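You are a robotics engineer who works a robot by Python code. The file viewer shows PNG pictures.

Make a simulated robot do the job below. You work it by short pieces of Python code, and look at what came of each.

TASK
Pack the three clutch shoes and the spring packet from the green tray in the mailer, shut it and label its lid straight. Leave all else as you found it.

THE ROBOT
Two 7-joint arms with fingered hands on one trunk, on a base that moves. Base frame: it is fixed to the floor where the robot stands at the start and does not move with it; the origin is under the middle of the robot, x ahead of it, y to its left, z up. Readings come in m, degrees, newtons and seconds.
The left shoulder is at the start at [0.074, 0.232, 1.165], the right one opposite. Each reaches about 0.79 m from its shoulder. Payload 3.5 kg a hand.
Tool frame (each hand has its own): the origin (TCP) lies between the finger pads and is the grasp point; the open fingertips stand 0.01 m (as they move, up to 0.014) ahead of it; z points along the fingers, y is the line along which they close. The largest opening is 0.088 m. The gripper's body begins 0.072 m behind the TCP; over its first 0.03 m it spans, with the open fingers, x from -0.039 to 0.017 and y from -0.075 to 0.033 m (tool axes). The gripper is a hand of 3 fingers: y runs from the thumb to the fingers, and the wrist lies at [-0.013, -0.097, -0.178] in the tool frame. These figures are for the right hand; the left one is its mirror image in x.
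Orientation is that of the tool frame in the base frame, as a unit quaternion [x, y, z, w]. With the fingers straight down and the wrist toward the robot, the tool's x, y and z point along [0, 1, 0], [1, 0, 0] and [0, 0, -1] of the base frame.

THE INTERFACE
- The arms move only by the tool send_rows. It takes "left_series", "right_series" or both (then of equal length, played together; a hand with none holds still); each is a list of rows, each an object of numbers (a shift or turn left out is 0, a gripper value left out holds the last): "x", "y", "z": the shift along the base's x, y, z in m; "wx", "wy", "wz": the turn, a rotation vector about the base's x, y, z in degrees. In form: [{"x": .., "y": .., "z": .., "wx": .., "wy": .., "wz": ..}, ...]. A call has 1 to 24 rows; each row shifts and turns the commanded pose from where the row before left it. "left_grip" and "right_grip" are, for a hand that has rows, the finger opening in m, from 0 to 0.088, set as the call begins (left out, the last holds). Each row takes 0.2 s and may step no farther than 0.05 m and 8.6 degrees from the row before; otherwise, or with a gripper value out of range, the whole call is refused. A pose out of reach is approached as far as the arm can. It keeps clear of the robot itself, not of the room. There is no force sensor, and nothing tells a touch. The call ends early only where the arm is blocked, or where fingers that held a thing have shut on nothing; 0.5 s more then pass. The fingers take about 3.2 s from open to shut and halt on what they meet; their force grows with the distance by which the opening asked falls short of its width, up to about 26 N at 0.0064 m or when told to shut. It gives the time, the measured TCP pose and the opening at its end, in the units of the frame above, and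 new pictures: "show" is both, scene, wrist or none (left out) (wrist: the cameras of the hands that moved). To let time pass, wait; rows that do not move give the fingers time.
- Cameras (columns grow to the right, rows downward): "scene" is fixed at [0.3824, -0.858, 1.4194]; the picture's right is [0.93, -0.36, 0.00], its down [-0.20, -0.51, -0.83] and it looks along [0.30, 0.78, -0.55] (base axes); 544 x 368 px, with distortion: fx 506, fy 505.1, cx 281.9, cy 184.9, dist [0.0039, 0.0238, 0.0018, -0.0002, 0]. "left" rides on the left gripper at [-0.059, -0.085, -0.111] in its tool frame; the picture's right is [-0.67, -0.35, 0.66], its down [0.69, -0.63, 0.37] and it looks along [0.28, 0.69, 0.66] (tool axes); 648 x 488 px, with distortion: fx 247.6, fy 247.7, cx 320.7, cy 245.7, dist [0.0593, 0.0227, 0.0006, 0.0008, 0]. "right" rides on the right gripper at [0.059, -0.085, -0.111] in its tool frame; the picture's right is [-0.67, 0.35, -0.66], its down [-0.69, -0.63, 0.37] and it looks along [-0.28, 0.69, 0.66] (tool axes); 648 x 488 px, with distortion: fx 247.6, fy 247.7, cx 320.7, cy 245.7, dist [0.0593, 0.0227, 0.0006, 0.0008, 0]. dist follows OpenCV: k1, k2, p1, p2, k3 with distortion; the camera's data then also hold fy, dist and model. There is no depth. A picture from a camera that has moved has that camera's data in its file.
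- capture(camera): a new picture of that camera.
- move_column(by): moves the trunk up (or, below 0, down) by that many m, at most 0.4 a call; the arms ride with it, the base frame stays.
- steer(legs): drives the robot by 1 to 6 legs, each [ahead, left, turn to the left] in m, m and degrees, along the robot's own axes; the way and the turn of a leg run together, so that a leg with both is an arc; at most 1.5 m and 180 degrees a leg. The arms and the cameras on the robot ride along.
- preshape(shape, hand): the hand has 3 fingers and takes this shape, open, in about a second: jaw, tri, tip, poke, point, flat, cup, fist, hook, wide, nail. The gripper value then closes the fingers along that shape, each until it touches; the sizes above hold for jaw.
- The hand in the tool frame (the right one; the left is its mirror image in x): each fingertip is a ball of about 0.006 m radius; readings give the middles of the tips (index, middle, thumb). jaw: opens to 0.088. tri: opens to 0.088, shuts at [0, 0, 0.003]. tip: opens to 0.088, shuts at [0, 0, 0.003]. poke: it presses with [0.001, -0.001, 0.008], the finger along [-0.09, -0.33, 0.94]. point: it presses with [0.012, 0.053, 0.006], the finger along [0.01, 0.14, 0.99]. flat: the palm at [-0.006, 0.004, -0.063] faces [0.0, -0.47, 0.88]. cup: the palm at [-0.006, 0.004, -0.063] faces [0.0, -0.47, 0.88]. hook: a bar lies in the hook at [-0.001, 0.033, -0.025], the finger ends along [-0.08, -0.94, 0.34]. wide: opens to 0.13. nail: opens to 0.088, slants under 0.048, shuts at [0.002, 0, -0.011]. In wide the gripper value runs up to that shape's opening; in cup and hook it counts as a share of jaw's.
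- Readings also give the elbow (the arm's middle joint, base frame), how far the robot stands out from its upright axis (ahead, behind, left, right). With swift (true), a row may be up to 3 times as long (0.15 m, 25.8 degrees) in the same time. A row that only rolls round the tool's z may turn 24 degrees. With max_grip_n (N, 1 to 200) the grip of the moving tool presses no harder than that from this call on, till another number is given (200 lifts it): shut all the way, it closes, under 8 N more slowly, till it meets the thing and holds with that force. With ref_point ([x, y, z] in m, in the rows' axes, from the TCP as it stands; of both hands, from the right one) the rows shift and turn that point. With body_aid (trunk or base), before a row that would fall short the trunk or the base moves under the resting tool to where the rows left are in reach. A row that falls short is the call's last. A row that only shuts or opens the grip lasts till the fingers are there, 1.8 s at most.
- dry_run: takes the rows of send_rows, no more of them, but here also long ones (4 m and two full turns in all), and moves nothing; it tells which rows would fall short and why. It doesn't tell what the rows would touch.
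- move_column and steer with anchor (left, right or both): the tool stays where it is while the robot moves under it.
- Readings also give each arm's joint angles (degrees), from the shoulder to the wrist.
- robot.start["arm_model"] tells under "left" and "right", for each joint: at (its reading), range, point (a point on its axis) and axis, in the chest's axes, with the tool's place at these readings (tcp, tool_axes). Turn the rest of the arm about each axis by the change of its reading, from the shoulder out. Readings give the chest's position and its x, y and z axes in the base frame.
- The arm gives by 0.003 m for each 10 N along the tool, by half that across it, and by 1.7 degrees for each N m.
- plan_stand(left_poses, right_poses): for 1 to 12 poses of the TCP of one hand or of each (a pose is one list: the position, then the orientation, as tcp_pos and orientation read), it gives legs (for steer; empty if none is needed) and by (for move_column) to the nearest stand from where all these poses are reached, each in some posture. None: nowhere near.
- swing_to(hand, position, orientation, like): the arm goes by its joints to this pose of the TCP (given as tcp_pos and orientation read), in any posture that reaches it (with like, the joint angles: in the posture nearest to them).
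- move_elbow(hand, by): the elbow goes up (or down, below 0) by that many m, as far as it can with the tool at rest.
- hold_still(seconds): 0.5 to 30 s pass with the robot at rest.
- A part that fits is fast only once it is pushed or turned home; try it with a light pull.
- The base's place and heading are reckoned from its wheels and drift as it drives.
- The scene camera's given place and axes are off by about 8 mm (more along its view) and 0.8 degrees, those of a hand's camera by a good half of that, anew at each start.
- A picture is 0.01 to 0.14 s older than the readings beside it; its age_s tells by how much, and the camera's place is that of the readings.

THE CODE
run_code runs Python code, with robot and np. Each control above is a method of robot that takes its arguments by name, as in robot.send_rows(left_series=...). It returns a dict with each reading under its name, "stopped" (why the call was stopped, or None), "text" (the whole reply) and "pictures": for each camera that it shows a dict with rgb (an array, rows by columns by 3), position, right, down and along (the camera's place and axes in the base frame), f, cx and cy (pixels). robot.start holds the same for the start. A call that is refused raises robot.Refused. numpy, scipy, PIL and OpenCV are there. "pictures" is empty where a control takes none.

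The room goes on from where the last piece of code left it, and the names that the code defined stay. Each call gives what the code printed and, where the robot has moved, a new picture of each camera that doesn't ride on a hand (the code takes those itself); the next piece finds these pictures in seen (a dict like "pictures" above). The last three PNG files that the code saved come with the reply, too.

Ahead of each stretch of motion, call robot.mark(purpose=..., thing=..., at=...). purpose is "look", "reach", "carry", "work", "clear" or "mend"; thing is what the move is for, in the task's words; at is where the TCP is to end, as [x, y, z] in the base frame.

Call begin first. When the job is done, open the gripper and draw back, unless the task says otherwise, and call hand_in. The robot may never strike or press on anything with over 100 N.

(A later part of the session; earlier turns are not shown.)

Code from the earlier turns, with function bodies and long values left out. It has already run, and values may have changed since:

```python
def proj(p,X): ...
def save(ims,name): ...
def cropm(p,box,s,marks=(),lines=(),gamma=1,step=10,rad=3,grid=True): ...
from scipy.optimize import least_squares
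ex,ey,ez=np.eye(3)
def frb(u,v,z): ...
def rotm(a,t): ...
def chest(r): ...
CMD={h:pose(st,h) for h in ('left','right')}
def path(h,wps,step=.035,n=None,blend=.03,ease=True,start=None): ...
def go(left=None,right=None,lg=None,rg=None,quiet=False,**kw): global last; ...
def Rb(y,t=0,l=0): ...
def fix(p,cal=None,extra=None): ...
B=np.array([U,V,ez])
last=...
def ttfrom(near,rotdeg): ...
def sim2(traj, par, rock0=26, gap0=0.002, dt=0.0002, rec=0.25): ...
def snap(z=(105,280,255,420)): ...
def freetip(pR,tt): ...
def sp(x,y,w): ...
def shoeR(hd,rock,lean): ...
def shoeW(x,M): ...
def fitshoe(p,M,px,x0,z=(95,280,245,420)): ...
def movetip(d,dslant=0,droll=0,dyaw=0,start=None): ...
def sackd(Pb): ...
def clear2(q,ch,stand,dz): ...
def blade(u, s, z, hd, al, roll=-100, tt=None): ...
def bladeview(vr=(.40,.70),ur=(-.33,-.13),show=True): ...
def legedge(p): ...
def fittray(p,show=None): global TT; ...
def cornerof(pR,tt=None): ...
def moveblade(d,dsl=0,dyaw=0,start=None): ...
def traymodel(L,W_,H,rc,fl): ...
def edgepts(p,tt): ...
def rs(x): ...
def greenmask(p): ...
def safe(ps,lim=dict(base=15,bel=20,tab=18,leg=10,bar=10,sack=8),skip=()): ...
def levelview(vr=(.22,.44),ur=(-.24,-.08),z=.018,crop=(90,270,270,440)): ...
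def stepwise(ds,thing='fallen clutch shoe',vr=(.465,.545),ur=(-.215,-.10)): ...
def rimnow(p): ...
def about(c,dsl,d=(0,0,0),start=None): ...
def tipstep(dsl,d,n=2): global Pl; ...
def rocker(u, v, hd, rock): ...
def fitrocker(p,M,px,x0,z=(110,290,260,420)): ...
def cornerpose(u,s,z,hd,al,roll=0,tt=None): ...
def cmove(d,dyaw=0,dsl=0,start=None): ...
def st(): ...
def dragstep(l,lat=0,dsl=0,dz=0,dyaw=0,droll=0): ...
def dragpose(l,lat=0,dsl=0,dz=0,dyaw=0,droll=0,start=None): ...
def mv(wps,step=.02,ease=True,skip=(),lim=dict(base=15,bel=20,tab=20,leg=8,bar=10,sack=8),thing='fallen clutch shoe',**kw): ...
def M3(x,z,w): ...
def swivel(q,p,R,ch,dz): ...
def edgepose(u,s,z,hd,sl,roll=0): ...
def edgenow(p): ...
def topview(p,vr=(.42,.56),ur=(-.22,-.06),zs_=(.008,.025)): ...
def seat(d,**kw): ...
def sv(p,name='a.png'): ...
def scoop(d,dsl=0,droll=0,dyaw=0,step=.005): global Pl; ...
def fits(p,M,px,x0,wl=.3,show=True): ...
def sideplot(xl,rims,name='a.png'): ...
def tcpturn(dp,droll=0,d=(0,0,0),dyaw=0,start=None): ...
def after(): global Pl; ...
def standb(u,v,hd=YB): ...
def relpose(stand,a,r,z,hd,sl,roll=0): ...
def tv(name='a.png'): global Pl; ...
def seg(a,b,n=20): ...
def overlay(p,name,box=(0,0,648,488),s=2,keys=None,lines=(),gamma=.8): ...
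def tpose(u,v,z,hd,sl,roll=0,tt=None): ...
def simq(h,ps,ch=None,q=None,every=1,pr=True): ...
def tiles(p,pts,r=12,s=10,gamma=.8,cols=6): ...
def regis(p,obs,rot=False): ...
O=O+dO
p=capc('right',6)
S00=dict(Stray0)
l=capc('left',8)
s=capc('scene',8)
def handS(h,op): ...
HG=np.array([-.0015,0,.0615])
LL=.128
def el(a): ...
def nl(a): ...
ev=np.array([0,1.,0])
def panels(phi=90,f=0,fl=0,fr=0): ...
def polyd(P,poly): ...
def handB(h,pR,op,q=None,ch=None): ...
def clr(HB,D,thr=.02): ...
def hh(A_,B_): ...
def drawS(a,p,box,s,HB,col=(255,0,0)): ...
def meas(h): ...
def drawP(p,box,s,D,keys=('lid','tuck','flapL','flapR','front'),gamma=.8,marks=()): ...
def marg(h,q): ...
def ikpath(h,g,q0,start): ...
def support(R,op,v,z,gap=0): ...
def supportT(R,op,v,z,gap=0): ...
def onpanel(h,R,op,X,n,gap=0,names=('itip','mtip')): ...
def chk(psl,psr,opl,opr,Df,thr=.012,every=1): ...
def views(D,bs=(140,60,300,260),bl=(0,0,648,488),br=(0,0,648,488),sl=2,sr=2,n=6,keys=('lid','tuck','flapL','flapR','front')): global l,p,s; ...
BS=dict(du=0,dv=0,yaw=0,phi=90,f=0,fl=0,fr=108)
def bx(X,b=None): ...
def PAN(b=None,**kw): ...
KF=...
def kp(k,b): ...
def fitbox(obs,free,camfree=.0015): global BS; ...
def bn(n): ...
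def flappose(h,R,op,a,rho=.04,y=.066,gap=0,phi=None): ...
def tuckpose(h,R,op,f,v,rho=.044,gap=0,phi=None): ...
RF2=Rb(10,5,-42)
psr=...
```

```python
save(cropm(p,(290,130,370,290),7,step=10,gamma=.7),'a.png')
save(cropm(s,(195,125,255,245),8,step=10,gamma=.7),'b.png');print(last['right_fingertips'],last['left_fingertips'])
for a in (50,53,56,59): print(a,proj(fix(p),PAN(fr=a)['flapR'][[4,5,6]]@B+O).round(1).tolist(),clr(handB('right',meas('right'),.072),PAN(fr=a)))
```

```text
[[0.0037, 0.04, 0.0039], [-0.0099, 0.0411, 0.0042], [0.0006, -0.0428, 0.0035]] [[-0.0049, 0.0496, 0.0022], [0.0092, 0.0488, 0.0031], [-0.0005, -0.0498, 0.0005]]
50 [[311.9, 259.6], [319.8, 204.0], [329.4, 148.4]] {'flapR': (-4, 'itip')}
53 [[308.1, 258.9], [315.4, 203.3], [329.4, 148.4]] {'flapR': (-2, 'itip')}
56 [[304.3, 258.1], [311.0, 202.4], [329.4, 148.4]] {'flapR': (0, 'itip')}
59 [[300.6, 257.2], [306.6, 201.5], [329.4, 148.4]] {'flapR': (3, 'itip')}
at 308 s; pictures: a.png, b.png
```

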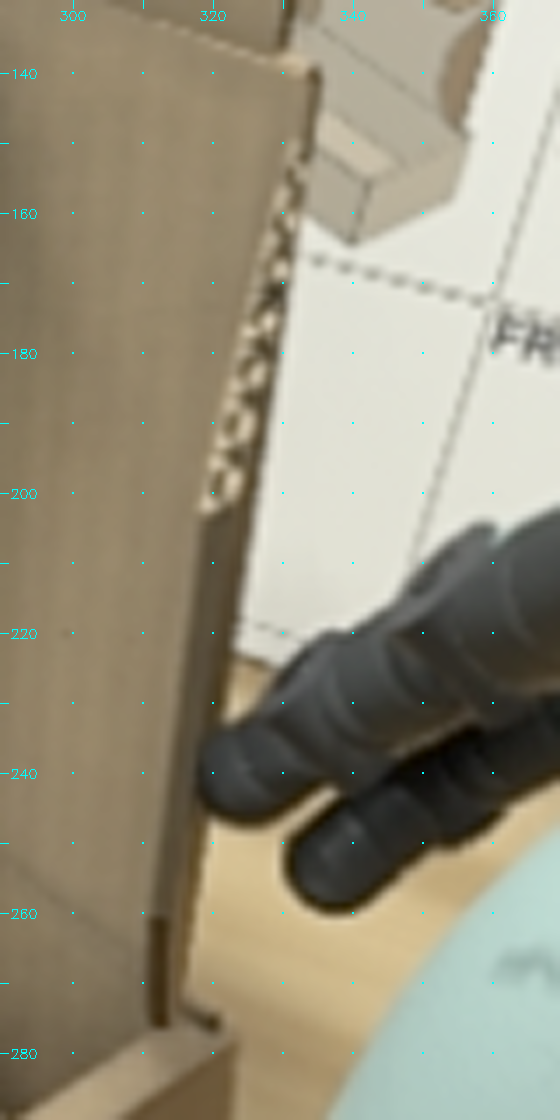

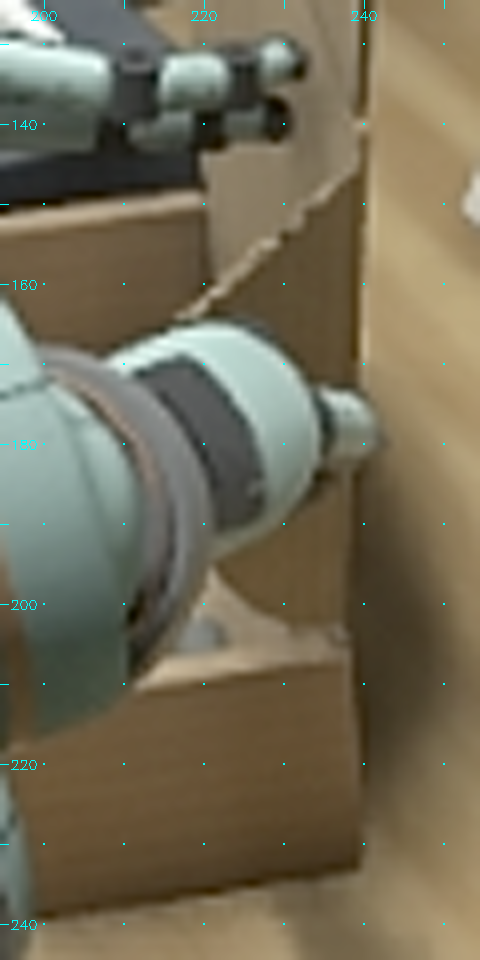

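```python
def jawpose(h,Pf,Pt,lean):
    # fingers' mean tip at Pf, thumb tip at Pt (table frame); lean turns the hand about the thumb-finger line
    d=Pf-Pt;S=np.linalg.norm(d);y=d/S;z=-ez+y*y[2];z/=np.linalg.norm(z);z=rotm(y,np.radians(-lean))@z
    R=B.T@np.c_[np.cross(y,z),y,z];sg=1 if h=='right' else -1
    return (frb(*((Pf+Pt)/2))-R@np.array([-.001*sg,0,.003]),R),S-.012
def squeeze(h,a,lean,rho=.04,rf=.035,y=.085,gt=0,gf=0,yf=None):
    sg=1 if h=='left' else -1;phi=BS['phi'];ar=np.radians(a);d=sg*ev*np.cos(ar)-nl(phi)*np.sin(ar);n=sg*ev*np.sin(ar)+nl(phi)*np.cos(ar)
    c=HG+sg*ev*.097;return jawpose(h,bx(c-sg*ev*rf+el(phi)*(yf or y)+nl(phi)*(.0075+gf)),bx(c+d*rho+el(phi)*y+n*(.0075+gt)),lean)
ch=chest(last);qR=np.array(last['right_joint angles'])
for lean in (-50,-62,-75):
  for rf in (.02,.032):
    q=qR;st_=CMD['right'];print(lean,rf)
    for a in (45,90,135,160):
        g,op=squeeze('right',a,lean,.04 if a<130 else .036,rf);q,e=ikpath('right',g,q,st_);st_=g;HB=handB('right',g,op,q,ch)
        nm,P_,r_=HB;keep=[i for i,k in enumerate(nm) if k[1:] not in('tip','0')];HB2=([nm[i] for i in keep],P_[keep],r_[keep])
        print('  ',a,round(op,3),q.round(),round(e,3),clr(HB2,PAN(fr=a),.012),hh(HB,handB('left',CMD['left'],.088)))
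```

```text
-50 0.02
   45 0.05 [ 61.  41. -35.  69. 135. -85.  25.] 0.0 {'lid': (7, 'i1'), 'flapR': (11, 't1')} (30, 'itip', 'i0')
   90 0.043 [ 49.  46. -31.  98.  95. -62.  65.] 0.0 {'lid': (8, 'i1'), 'flapR': (11, 't1')} (29, 'itip', 'i0')
   135 0.026 [ 45.  39. -31. 113.  55. -76. 117.] 0.0 {'lid': (6, 'm1'), 'flapR': (6, 'm1')} (20, 'ttip', 'i2')
   160 0.017 [  37.   12.  -21.  115.   31. -103.  128.] 0.0 {'lid': (-1, 'm1'), 'tuck': (12, 'i2'), 'flapR': (-1, 'm1')} (14, 't0', 'i1')
-50 0.032
   45 0.06 [ 64.  38. -35.  63. 138. -92.  22.] 0.0 {'lid': (6, 'i1'), 'flapR': (11, 't1')} (21, 'i0', 'i0')
   90 0.05 [ 51.  41. -28.  90. 106. -71.  51.] 0.0 {'lid': (7, 'i1'), 'flapR': (10, 't1')} (20, 'itip', 'i0')
   135 0.028 [ 48.  43. -31. 104.  74. -64.  89.] 0.0 {'lid': (8, 'i1'), 'flapR': (8, 't1')} (20, 'ttip', 'i2')
   160 0.015 [ 45.  35. -29. 109.  56. -77. 112.] 0.0 {'lid': (8, 'i1'), 'flapR': (8, 't1')} (14, 'ttip', 'i1')
-62 0.02
   45 0.05 [ 59.  36. -29.  61. 142. -92.  26.] 0.0 {'lid': (10, 'i1')} (30, 'itip', 'i0')
   90 0.043 [ 42.  39. -21.  95. 100. -63.  58.] 0.0 {'lid': (9, 'i1')} (30, 'itip', 'i0')
   135 0.026 [ 34.  29. -20. 113.  49. -67. 107.] 0.0 {'lid': (6, 'm1'), 'flapR': (6, 'm1')} (20, 'ttip', 'i2')
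   160 0.017 [ 28.   5. -16. 116.  18. -84. 118.] 0.0 {'lid': (-1, 'm1'), 'flapR': (-1, 'm1')} (15, 'ttip', 'i1')
-62 0.032
   45 0.06 [ 63.  33. -29.  54. 145. -99.  24.] 0.0 {'lid': (9, 'i1')} (21, 'itip', 'i0')
   90 0.05 [ 45.  34. -17.  86. 111. -75.  48.] 0.0 {'lid': (9, 'i1')} (21, 'itip', 'i0')
   135 0.028 [ 39.  35. -21. 102.  76. -59.  80.] 0.0 {'lid': (9, 'i1'), 'flapR': (10, 't1')} (20, 'ttip', 'i2')
   160 0.015 [ 35.  27. -19. 110.  51. -67. 102.] 0.0 {'lid': (8, 'i1'), 'flapR': (9, 't1')} (15, 'ttip', 'i1')
-75 0.02
   45 0.05 [ 58.  31. -23.  52. 149. -99.  29.] 0.0 {} (31, 'itip', 'i0')
   90 0.043 [ 36.  29. -10.  91. 105. -65.  52.] 0.0 {'lid': (11, 'i1')} (31, 'itip', 'i0')
   135 0.026 [ 25.  19. -12. 111.  48. -55.  93.] 0.0 {'lid': (6, 'm1'), 'flapR': (7, 'm1')} (21, 'ttip', 'i2')
   160 0.017 [ 20.  -2. -12. 116.   8. -61. 109.] 0.0 {'lid': (0, 'm1'), 'flapR': (0, 'm1')} (15, 'ttip', 'i1')
-75 0.032
   45 0.06 [  63.   28.  -23.   43.  153. -108.   28.] 0.0 {'lid': (12, 'i1')} (22, 'itip', 'i0')
   90 0.05 [ 41.  25.  -8.  81. 116. -79.  46.] 0.0 {'lid': (11, 'i1')} (22, 'itip', 'i0')
   135 0.028 [ 32.  25. -12. 100.  81. -55.  68.] 0.0 {'lid': (10, 'i1'), 'flapR': (11, 't1')} (21, 'ttip', 'i2')
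   160 0.015 [ 28.  19. -13. 108.  50. -54.  91.] 0.0 {'lid': (8, 'i1'), 'flapR': (9, 't1')} (15, 'ttip', 'i1')
at 308 s; pictures: none, as the robot has not moved
```

```python
def thumbflap(h,R,op,a,rho=.04,y=.085,gt=0):
    sg=1 if h=='left' else -1;phi=BS['phi'];ar=np.radians(a);d=sg*ev*np.cos(ar)-nl(phi)*np.sin(ar);n=sg*ev*np.sin(ar)+nl(phi)*np.cos(ar)
    return onpanel(h,R,op,bx(HG+sg*ev*.097+d*rho+el(phi)*y),bn(n),gt,names=('ttip',))
RQ=Rb(22,0,-50)
w=[flappose('right',Rb(16,2,-46),.066,5,rho=.03,y=.08,gap=.004),thumbflap('right',RQ,.058,30,gt=.001)]
psr=path('right',w,n=6,blend=.015)
assert chk(None,psr,.088,lambda i:max(.058,.072-.005*(i+1)),PAN(fr=40),thr=.008)
robot.mark(purpose='reach',thing="mailer's right dust flap",at=[float(x) for x in psr[-1][0]])
go(None,psr,rg=.058);views(PAN(fr=40),bl=(100,0,500,300),sl=3,br=(0,0,480,488))
```

```text
0 L {'lid': (0, 'mtip'), 'tuck': (5, 'mtip')} R {'flapR': (-5, 'itip')} hh (70, 'i2', 'itip') 0.0
1 L {'lid': (0, 'mtip'), 'tuck': (5, 'mtip')} R {'flapR': (6, 'itip')} hh (73, 'i1', 'itip') 0.0
2 L {'lid': (0, 'mtip'), 'tuck': (5, 'mtip')} R {} hh (73, 'i1', 'itip') 0.0
3 L {'lid': (0, 'mtip'), 'tuck': (5, 'mtip')} R {} hh (66, 'i1', 'itip') 0.0
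4 L {'lid': (0, 'mtip'), 'tuck': (5, 'mtip')} R {'flapR': (6, 'ttip')} hh (60, 'itip', 'itip') 0.0
5 L {'lid': (0, 'mtip'), 'tuck': (5, 'mtip')} R {'flapR': (8, 'ttip')} hh (58, 'itip', 'itip') 0.0
[ 50.  39. -51. 113.   9. -44. -14.] [ 55.  51. -39.  85. 120. -58.  33.]
every row is in reach
t 309.2 stopped None
right [ 0.5841 -0.1423  0.952 ] box [ -18.2 -111.4  147.7] err mm [-0.4 -0.3 -0.9] deg [-0.1 -0.1 -0.3] open 0.0571 q [54.8, 51.6, -38.5, 86.6, 118.6, -57.0, 34.7] elbow [0.3642, -0.5059, 1.0322]
at 309 s; pictures: scene, a.png, b.png, c.png
```

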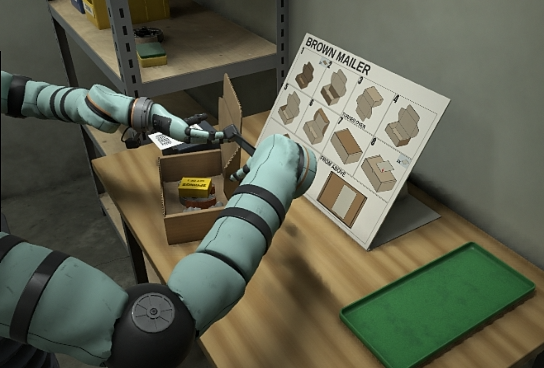

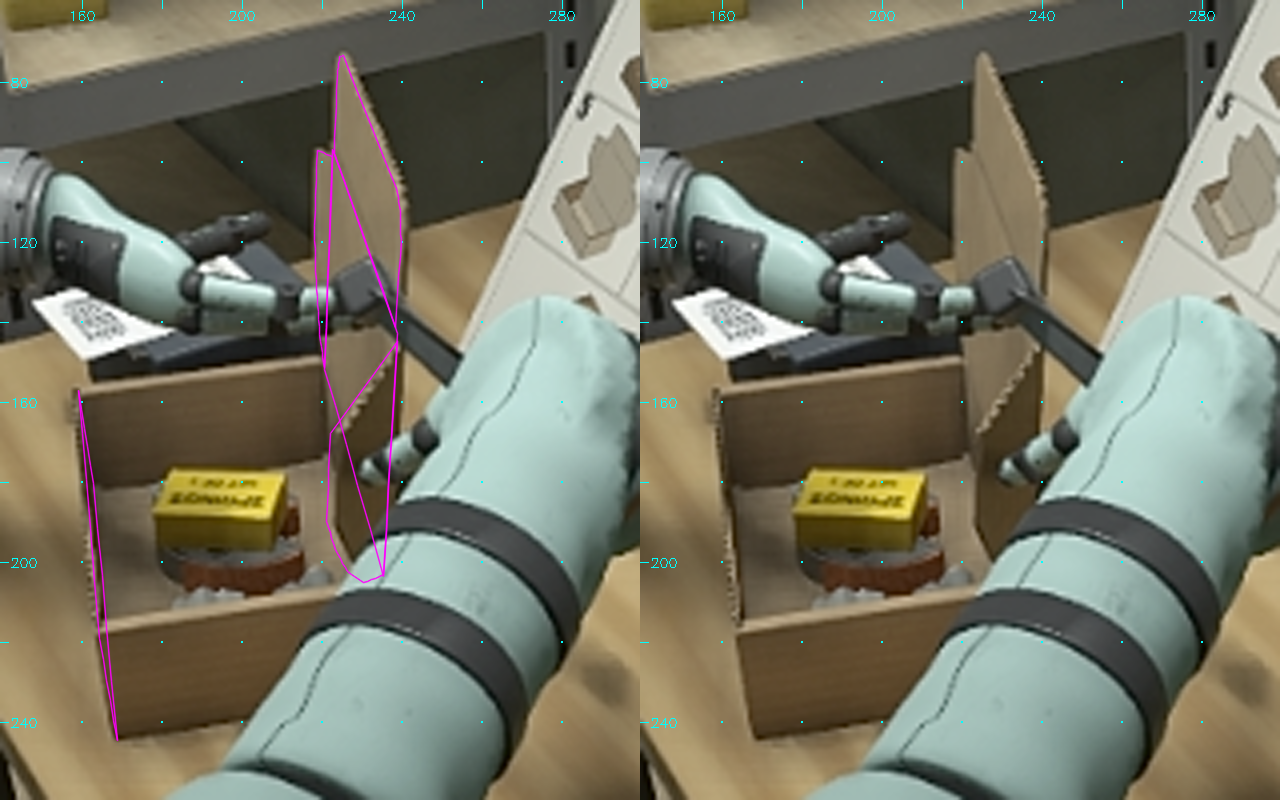

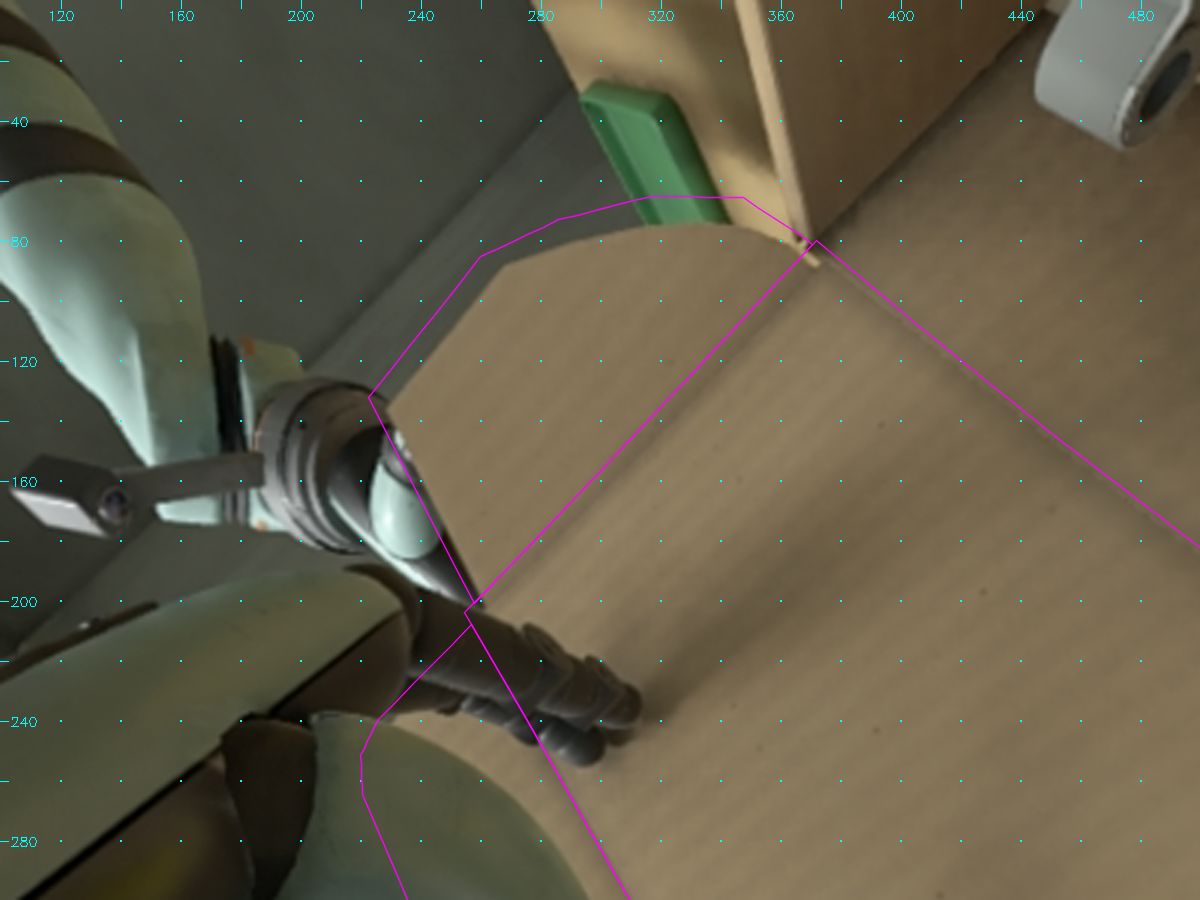

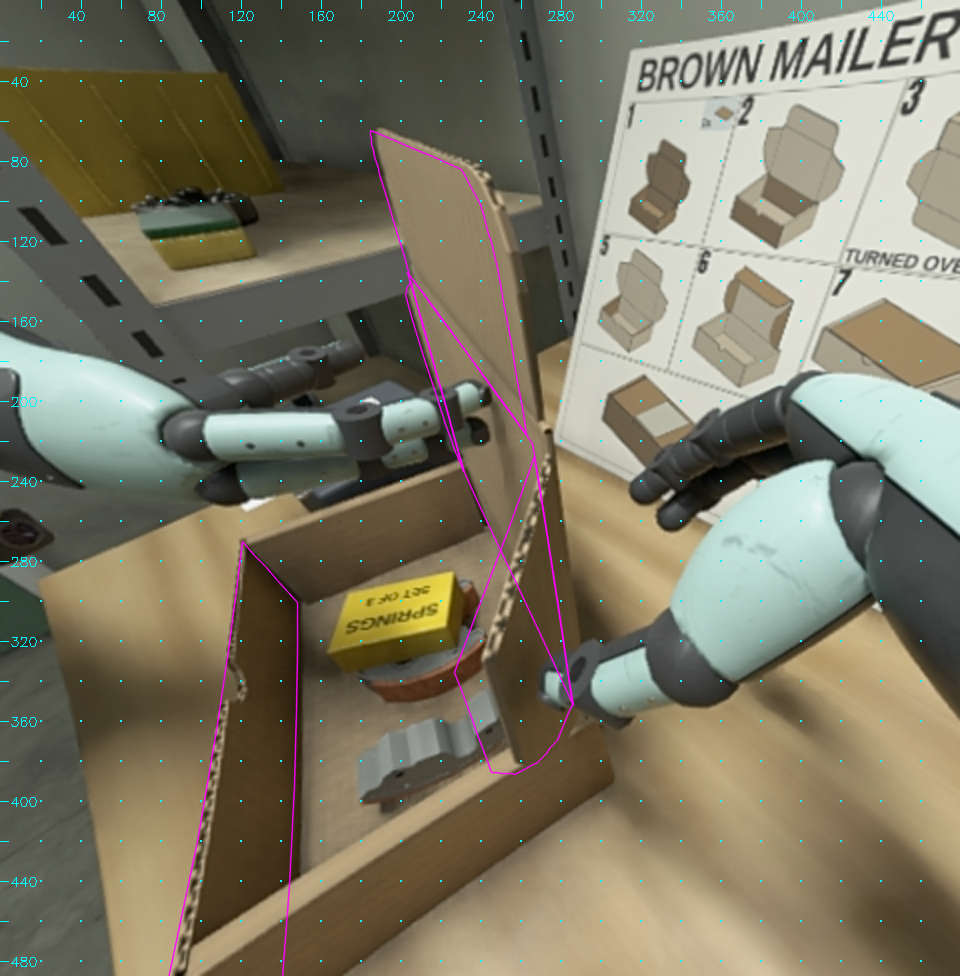

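```python
save(cropm(p,(220,190,330,400),5,step=10,gamma=.7),'a.png')
fitbox([(p,{'FLt':(119.5,271),'BRb':(306.5,388.5),'FLf':(151,302),('flapR',5):(243,328),('flapR',4):(258.5,380.5),('lid',3):(273,213.5),('flapR',6):(273.5,226)}),
        (s,{'FLt':(158,156.5),'FRt':(163.5,217.3),'FRb':(168.7,244.2),('flapL',5):(218.7,96.5),'BRb':(239.3,233),('flapR',5):(224,167.5)})],['du','dv','yaw','phi','fr'])
print(clr(handB('right',meas('right'),.057),PAN(),.04),clr(handB('left',meas('left'),.088),PAN()))
save(drawP(p,(100,40,380,480),2,PAN()),'b.png')
```

```text
{'du': -0.0012, 'dv': 0.006, 'yaw': -18.0535, 'phi': 96.237, 'f': 0, 'fl': 0, 'fr': 37.1022} [ 2.1 -1.4  0.  -0.2  0.2  0.1] [ 0.8 -1.8  0.8  2.7 -1.   0.8  0.4  0.1 -0.4 -1.6 -0.5  3.3 -0.2 -2.9
  0.8 -0.6  0.  -0.1 -0.1  0.6  0.9 -0.1  0.  -0.6  0.1  0.3 -0.5  0.4
 -0.1 -0.3  0.2  0.1]
{'lid': (27, 'itip'), 'flapR': (5, 'ttip')} {'lid': (1, 'mtip'), 'tuck': (7, 'mtip')}
at 309 s; pictures: a.png, b.png
```

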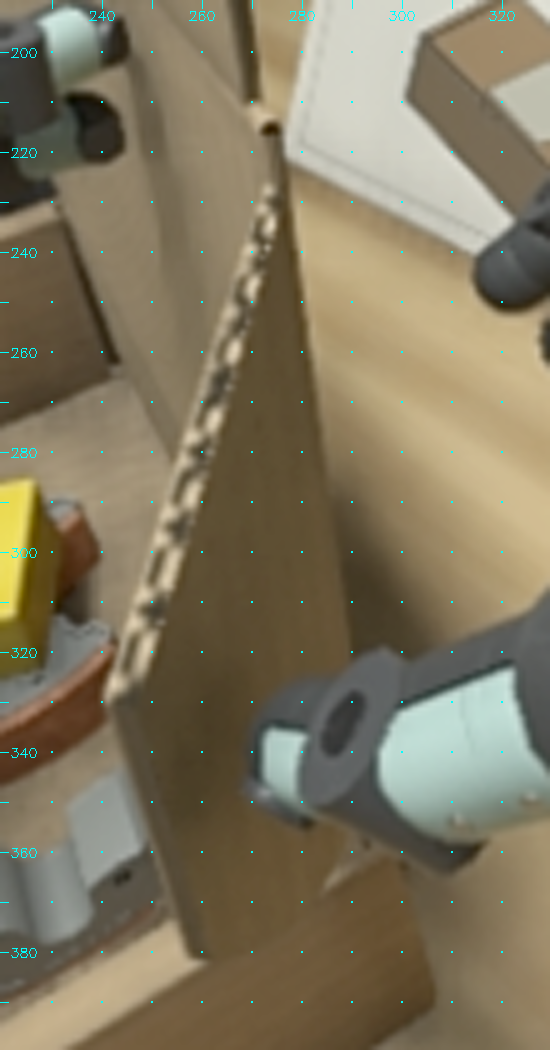

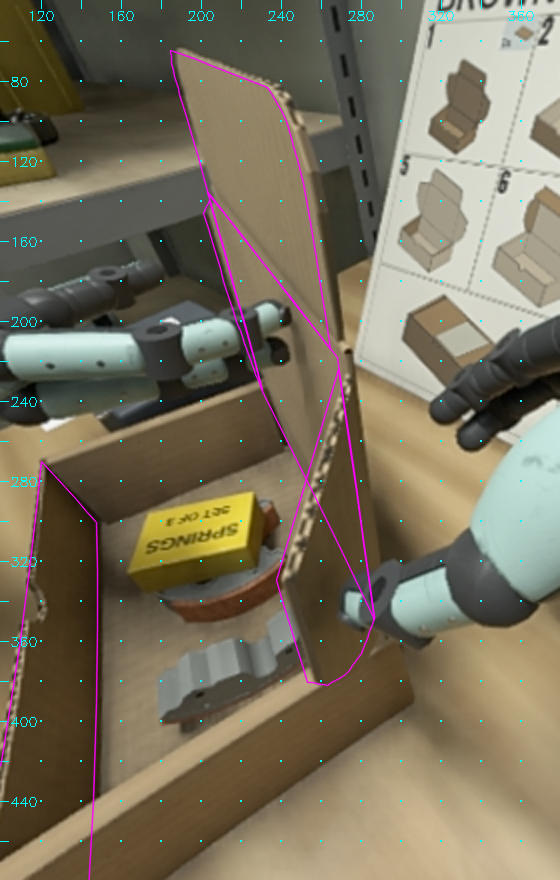

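```python
As=[40,52,65,78,90]
psr=[thumbflap('right',RQ,.057,a) for a in As]
assert chk(None,psr,.088,.057,lambda i:PAN(fr=As[i]),thr=.006)
robot.mark(purpose='work',thing="mailer's right dust flap",at=[float(x) for x in psr[-1][0]])
go(None,psr);views(PAN(fr=90),bl=(100,0,500,300),sl=2,br=(80,40,440,488));print(last['right_fingertips'])
```

```text
0 L {'lid': (1, 'mtip'), 'tuck': (6, 'mtip')} R {'flapR': (0, 'ttip')} hh (50, 'itip', 'itip') 0.0
1 L {'lid': (1, 'mtip'), 'tuck': (6, 'mtip')} R {'flapR': (0, 'ttip')} hh (42, 'itip', 'itip') 0.0
2 L {'lid': (1, 'mtip'), 'tuck': (6, 'mtip')} R {'flapR': (0, 'ttip')} hh (33, 'itip', 'itip') 0.0
3 L {'lid': (1, 'mtip'), 'tuck': (6, 'mtip')} R {'lid': (5, 'itip'), 'flapR': (0, 'ttip')} hh (24, 'itip', 'itip') 0.0
4 L {'lid': (1, 'mtip'), 'tuck': (6, 'mtip')} R {'lid': (2, 'itip'), 'flapR': (0, 'ttip')} hh (17, 'itip', 'itip') 0.0
[ 50.  39. -51. 113.   9. -45. -13.] [ 56.  49. -40.  90. 111. -55.  42.]
every row is in reach
t 310.6 stopped None
right [ 0.5628 -0.1071  0.9557] box [-32.  -72.7 151.4] err mm [-0.4 -0.9 -0.2] deg [ 0.  -0.  -0.1] open 0.0607 q [56.6, 50.1, -41.8, 91.5, 111.2, -52.9, 42.3] elbow [0.3716, -0.4954, 1.0342]
[[0.0048, 0.0355, 0.0041], [-0.0093, 0.0351, 0.0039], [-0.0015, -0.036, 0.0026]]
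at 311 s; pictures: scene, a.png, b.png, c.png
```

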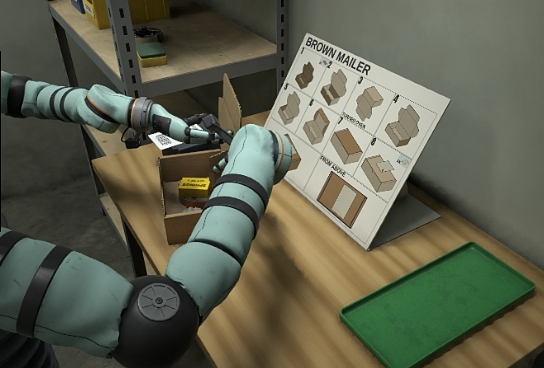

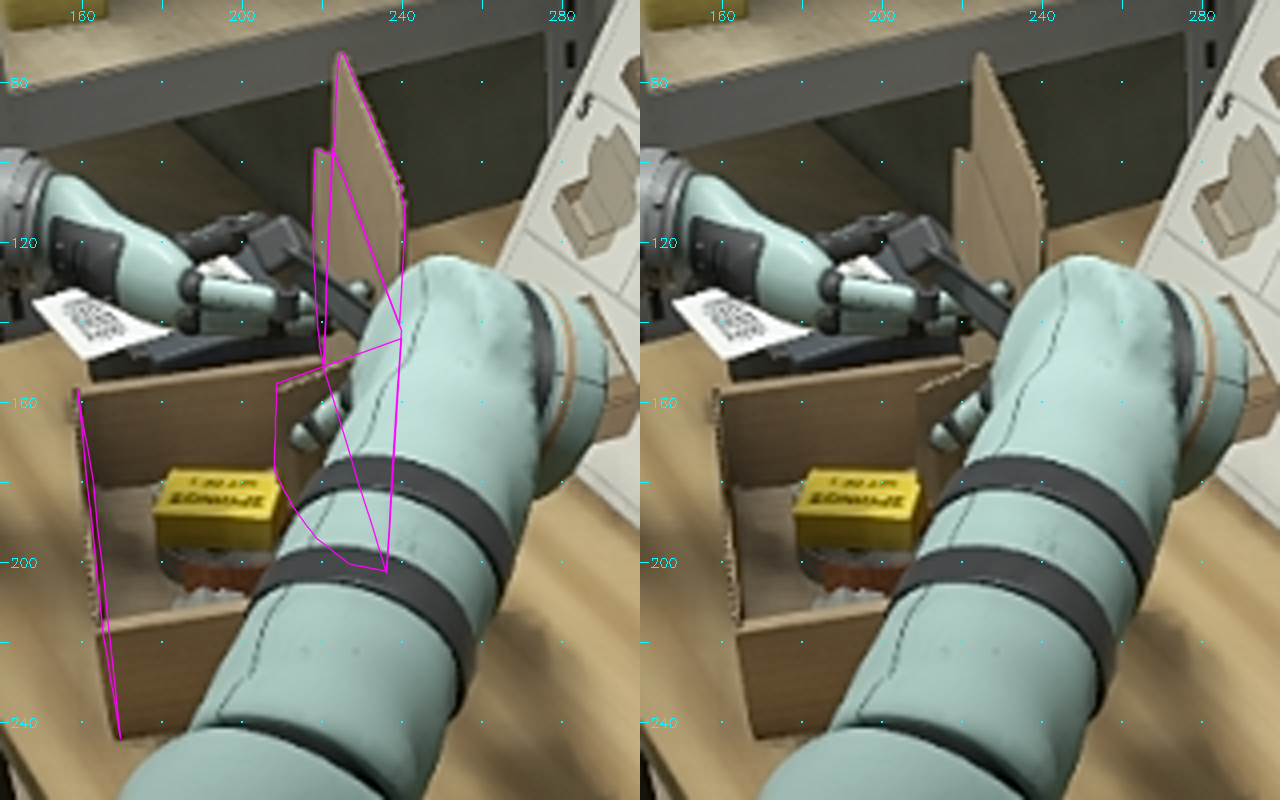

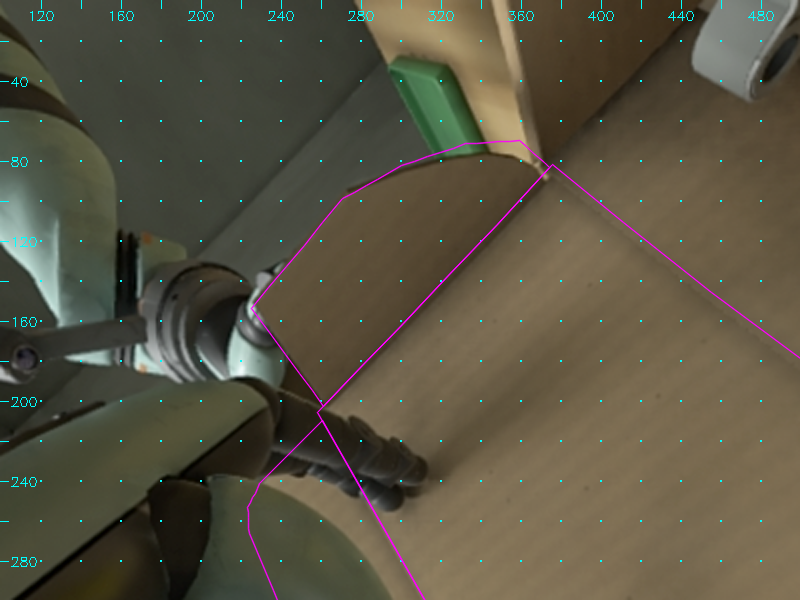

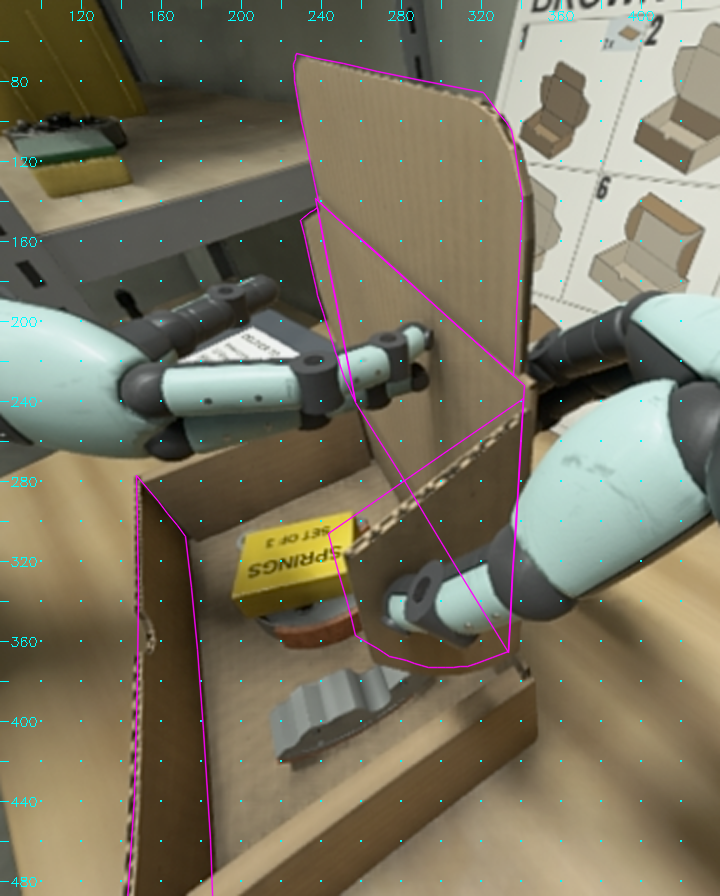

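```python
g,op=squeeze('right',143,-50,rho=.038,rf=.038,gf=.001);print(op)
gm,opm=squeeze('right',115,-50,rho=.04,rf=.038,gf=.001);print(opm)
psr=path('right',[gm,g],n=6,blend=.004,ease=False)
pl0=CMD['left'][0];gl=(pl0+bn(np.array([0,.027,0]))@B,CMD['left'][1]);psl=path('left',[gl],n=4,ease=False);psl+=[gl]*2
As=np.linspace(90,143,7)[1:]
assert chk(psl,psr,.088,lambda i:.058+(op-.058)*(i+1)/6,lambda i:PAN(fr=As[i]),thr=.006)
robot.mark(purpose='work',thing="mailer's right dust flap",at=[float(x) for x in psr[-1][0]])
go(psl,psr,rg=round(op,4));views(PAN(fr=143),bl=(100,0,500,300),sl=2,br=(80,40,440,488));print(last['right_fingertips'])
```

```text
0.02728961367419307
0.04344825557649244
0 L {'lid': (1, 'mtip'), 'tuck': (6, 'mtip')} R {'lid': (2, 'itip'), 'flapR': (0, 'ttip')} hh (21, 'itip', 'itip') 0.0
1 L {'lid': (1, 'mtip'), 'tuck': (6, 'mtip')} R {'lid': (0, 'itip'), 'flapR': (0, 'ttip')} hh (26, 'i0', 'itip') 0.0
2 L {'lid': (1, 'mtip'), 'tuck': (6, 'mtip')} R {'lid': (-1, 'itip'), 'flapR': (0, 'ttip')} hh (31, 'i0', 'itip') 0.0
3 L {'lid': (1, 'mtip'), 'tuck': (6, 'mtip')} R {'lid': (-1, 'itip'), 'flapR': (0, 'ttip')} hh (36, 'i0', 'itip') 0.0
4 L {'lid': (1, 'mtip'), 'tuck': (6, 'mtip')} R {'lid': (0, 'itip'), 'flapR': (0, 'ttip')} hh (36, 'i0', 'itip') 0.0
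5 L {'lid': (1, 'mtip'), 'tuck': (6, 'mtip')} R {'lid': (0, 'itip'), 'flapR': (0, 'ttip')} hh (36, 'i0', 'itip') 0.0
[ 50.  43. -50. 113.  10. -40. -14.] [ 59.  52. -49. 102.  76. -49.  91.]
every row is in reach
t 312.9 stopped None
left [0.5622 0.0128 0.974 ] box [ -8.8  44.9 169.7] err mm [-2.4 -1.3 -1.3] deg [ 0.2 -0.2 -0.2] open 0.088 q [49.3, 43.8, -49.6, 114.5, 10.0, -40.9, -13.6] elbow [0.1955, 0.2962, 0.9812]
right [ 0.5681 -0.0891  0.9523] box [-23.3 -56.1 148. ] err mm [-0.   0.7 -1.8] deg [-0.4 -0.  -0.3] open 0.0216 q [59.9, 52.9, -49.8, 103.1, 74.8, -48.6, 93.3] elbow [0.3746, -0.5017, 1.0465]
[[0.0054, 0.015, 0.0027], [-0.008, 0.0126, 0.0027], [-0.0006, -0.0146, 0.001]]
at 313 s; pictures: scene, a.png, b.png, c.png
```

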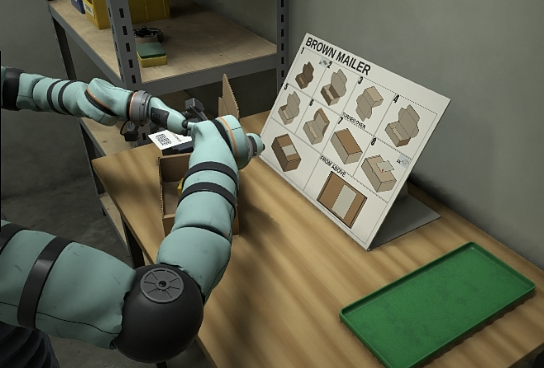

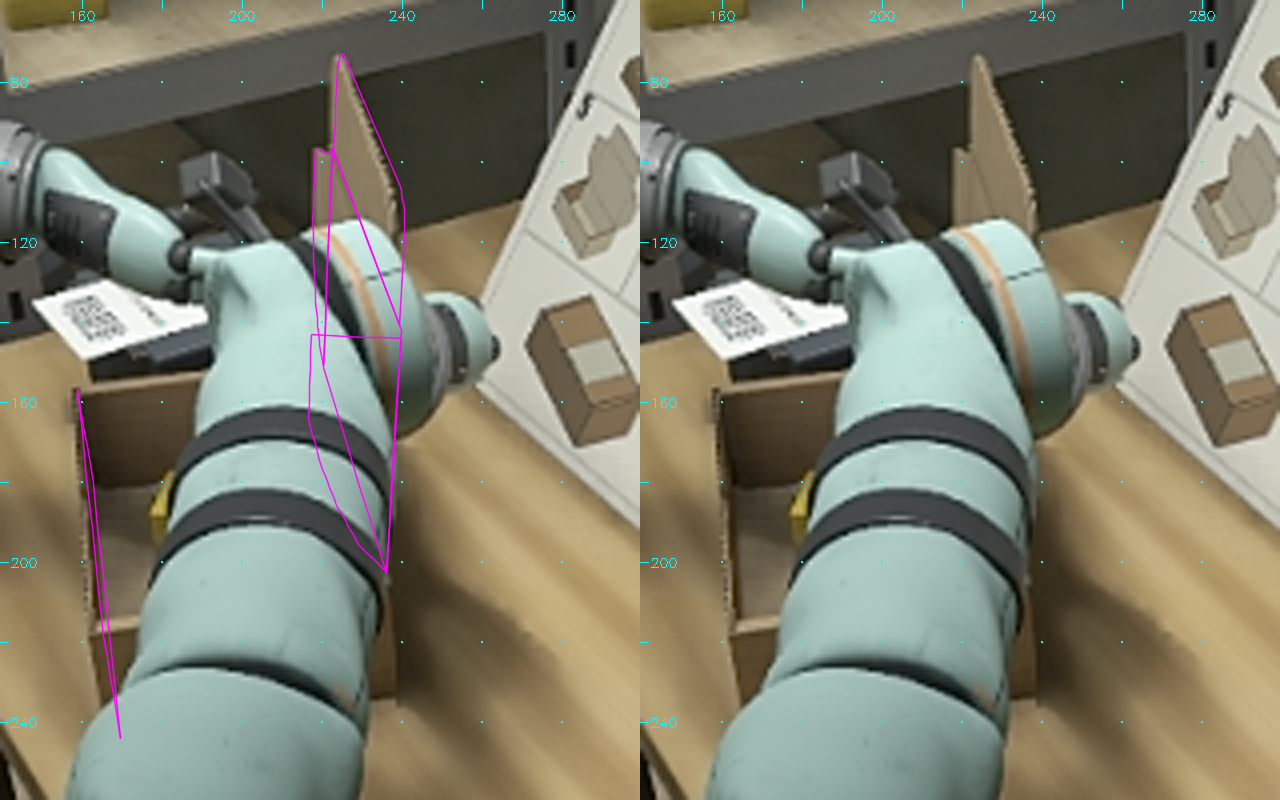

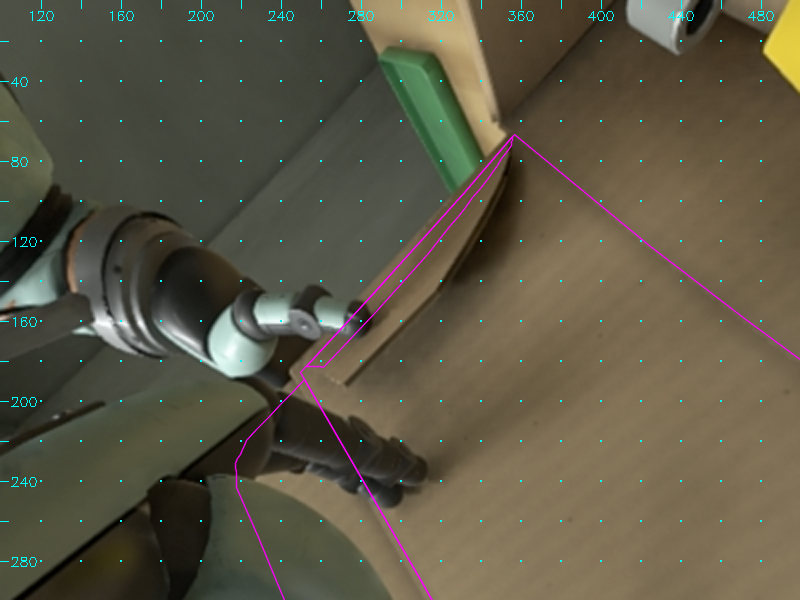

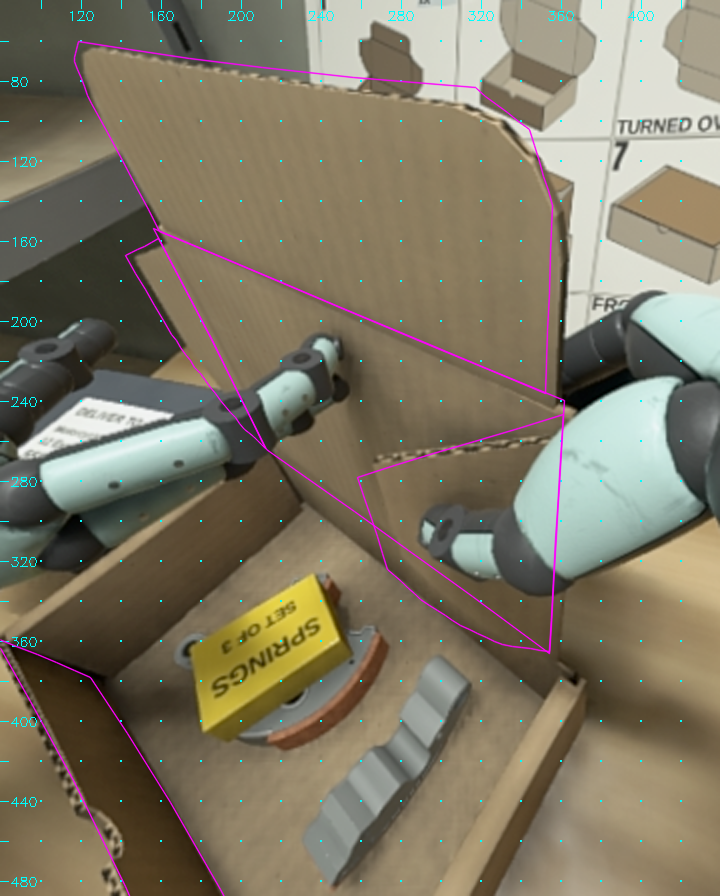

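```python
fitbox([(p,{'BLf':(231.5,292),'BRt':(372.5,380),('flapR',5):(267.5,269.5),('lid',3):(366,245)}),(l,{('flapR',5):(271.5,191.5),('flapR',4):(319,146),('flapR',0):(355,68)}),
        (s,{'FLt':(157.6,156.5),('flapL',5):(218.3,96.5),'BRb':(239,233)})],['du','dv','yaw','phi','fr'])
w=[thumbflap('right',Rb(10,0,-48),.045,115),thumbflap('right',Rb(18,0,-45),.062,75,y=.095)]
psr=path('right',w,n=7,blend=.01,ease=False)
assert chk(None,psr,.088,lambda i:min(.062,.02+.006*(i+1)),lambda i:PAN(fr=max(90,150-11*i)),thr=.006)
robot.mark(purpose='clear',thing="mailer's right dust flap",at=[float(x) for x in psr[-1][0]])
go(None,psr,rg=.062);views(PAN(fr=100),bl=(100,0,500,300),sl=2,br=(80,40,440,488));print(last['right_fingertips'])
```

```text
{'du': -0.0019, 'dv': 0.0046, 'yaw': -18.5268, 'phi': 95.875, 'f': 0, 'fl': 0, 'fr': 153.929} [-0.1 -1.6 -1.   1.9  0.3 -0.7 -0.2  0.1  0.1] [ 0.   0.6  0.6 -0.7 -0.8 -0.7  0.2  0.7 -0.  -0.6 -0.4  1.5 -0.2 -2.6
  0.7  1.2 -0.6  0.8  0.1 -0.3  0.6 -0.1  0.1  0.4  0.1  0.1 -0.2  0.2
  0.2]
0 L {'lid': (0, 'mtip'), 'tuck': (5, 'mtip')} R {'lid': (-2, 'itip'), 'flapR': (5, 'ttip')} hh (36, 'i1', 'itip') 0.0
1 L {'lid': (0, 'mtip'), 'tuck': (5, 'mtip')} R {'lid': (-1, 'itip'), 'flapR': (3, 'ttip')} hh (37, 'i1', 'itip') 0.0
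2 L {'lid': (0, 'mtip'), 'tuck': (5, 'mtip')} R {'lid': (0, 'itip'), 'flapR': (2, 'ttip')} hh (37, 'i1', 'itip') 0.0
3 L {'lid': (0, 'mtip'), 'tuck': (5, 'mtip')} R {'lid': (1, 'itip'), 'flapR': (1, 'ttip')} hh (38, 'i0', 'itip') 0.0
4 L {'lid': (0, 'mtip'), 'tuck': (5, 'mtip')} R {'lid': (4, 'itip'), 'flapR': (2, 'ttip')} hh (42, 'i0', 'itip') 0.0
5 L {'lid': (0, 'mtip'), 'tuck': (5, 'mtip')} R {'flapR': (4, 'ttip')} hh (47, 'i0', 'itip') 0.0
6 L {'lid': (0, 'mtip'), 'tuck': (5, 'mtip')} R {} hh (52, 'i0', 'itip') 0.0
[ 50.  43. -49. 113.  10. -41. -14.] [ 61.  56. -48.  96. 105. -49.  50.]
every row is in reach
t 314.9 stopped None
right [ 0.5677 -0.1181  0.964 ] box [-29.4 -84.5 159.7] err mm [-0.   0.5 -1.4] deg [ 0.2  0.1 -0.4] open 0.06 q [61.6, 56.8, -49.5, 96.6, 104.3, -46.9, 50.8] elbow [0.3724, -0.5166, 1.0681]
[[0.0049, 0.0363, 0.0029], [-0.0094, 0.0375, 0.0028], [0.0003, -0.0378, 0.0023]]
at 315 s; pictures: scene, a.png, b.png, c.png
```

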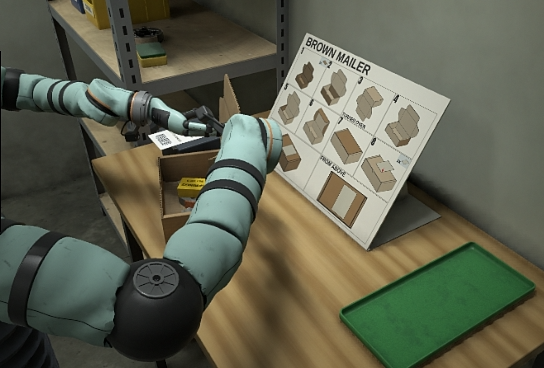

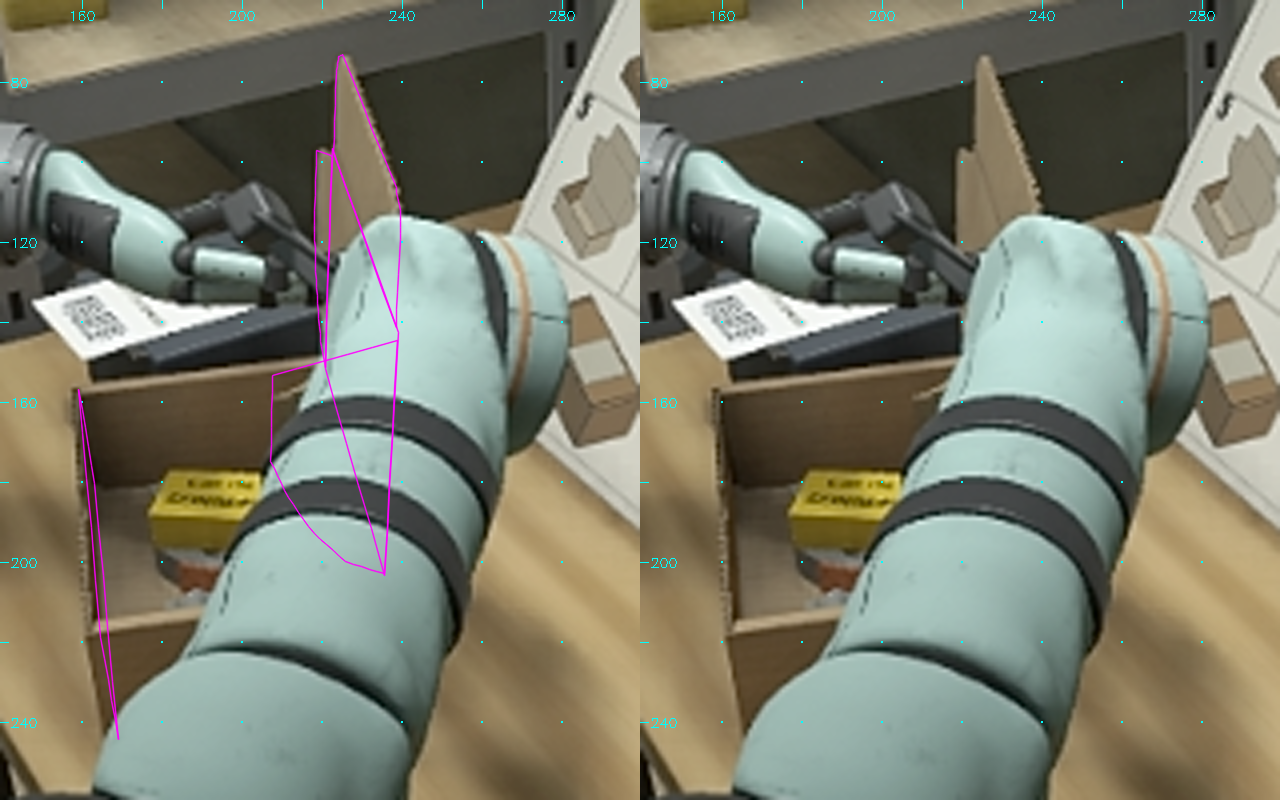

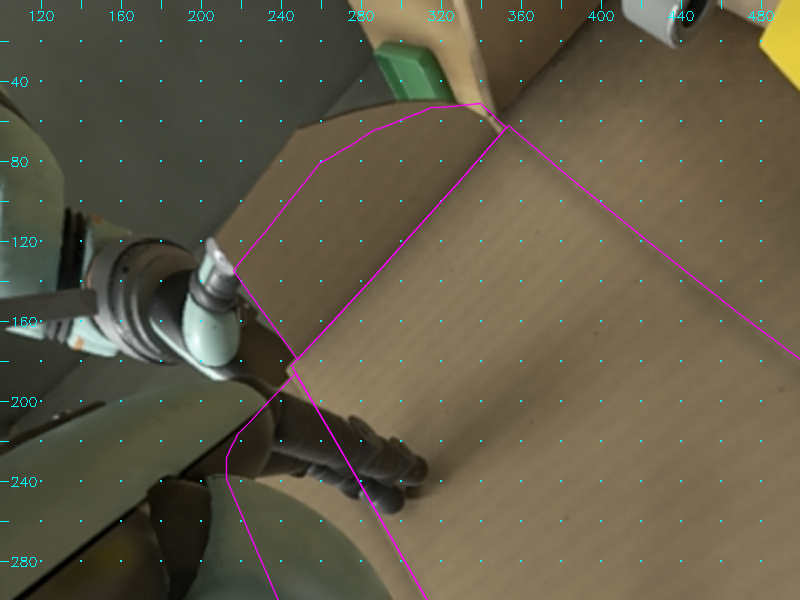

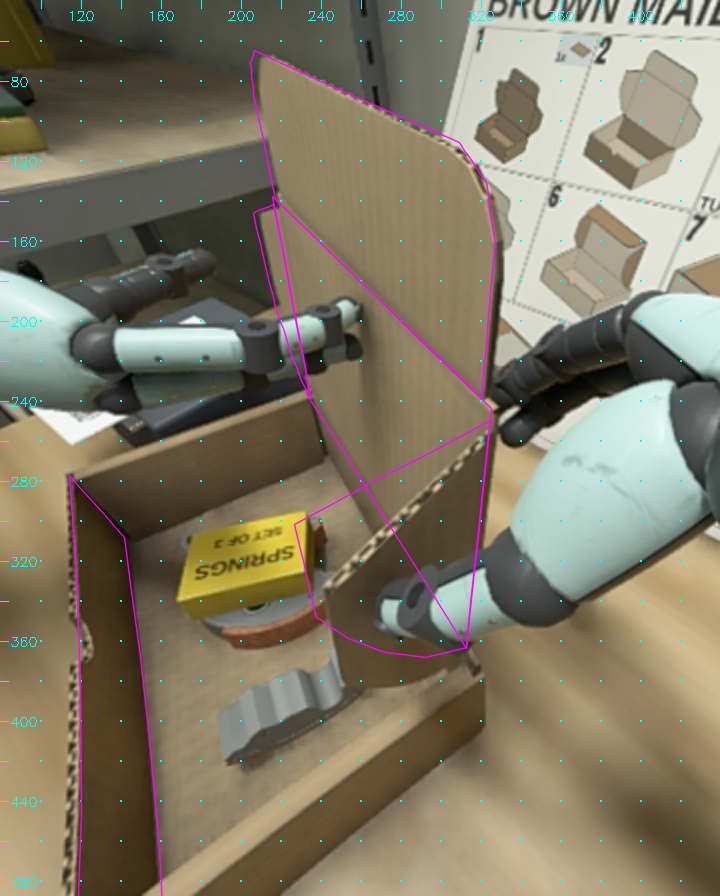

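```python
save(cropm(p,(225,230,345,400),6,step=10,gamma=.7),'a.png');save(cropm(l,(180,40,370,200),5,step=10,gamma=.7),'b.png')
fitbox([(p,{'FLt':(114,278),'FLf':(145,309),'BLf':(244,269),'BRt':(321.5,376),('flapR',5):(243,334.5),('flapR',4):(252,383),('lid',3):(328,242)}),(l,{('flapR',5):(206,119),('flapR',4):(249,63),('flapR',0):(351,66),('flapR',6):(248,181)}),
        (s,{'FLt':(157.6,156.5),('flapL',5):(219,96.5),'FRt':(162.5,217.3)})],['du','dv','yaw','phi','fr'])
print(clr(handB('right',meas('right'),.0628),PAN(),.04),clr(handB('left',meas('left'),.088),PAN()))
```

```text
{'du': -0.0019, 'dv': 0.0049, 'yaw': -19.0565, 'phi': 95.7103, 'f': 0, 'fl': 0, 'fr': 75.3655} [ 0.7 -1.8  1.3  1.7 -0.1  0.3 -0.3  0.2  0.2] [-0.6 -2.7 -1.1  1.1 -0.1 -1.1  1.8  1.4  0.6  1.   0.5 -2.1 -1.8  1.3
  0.3 -0.7  0.5  0.7 -1.2 -2.5  3.   1.9 -1.4  0.2 -1.   0.7 -0.   0.1
  0.9 -0.5 -0.2  0.2  0.3  0.7 -0.3  0.2  0.2]
{'lid': (14, 'itip'), 'tuck': (23, 'i0'), 'flapR': (1, 'ttip')} {'lid': (1, 'mtip'), 'tuck': (7, 'mtip')}
at 315 s; pictures: a.png, b.png
```

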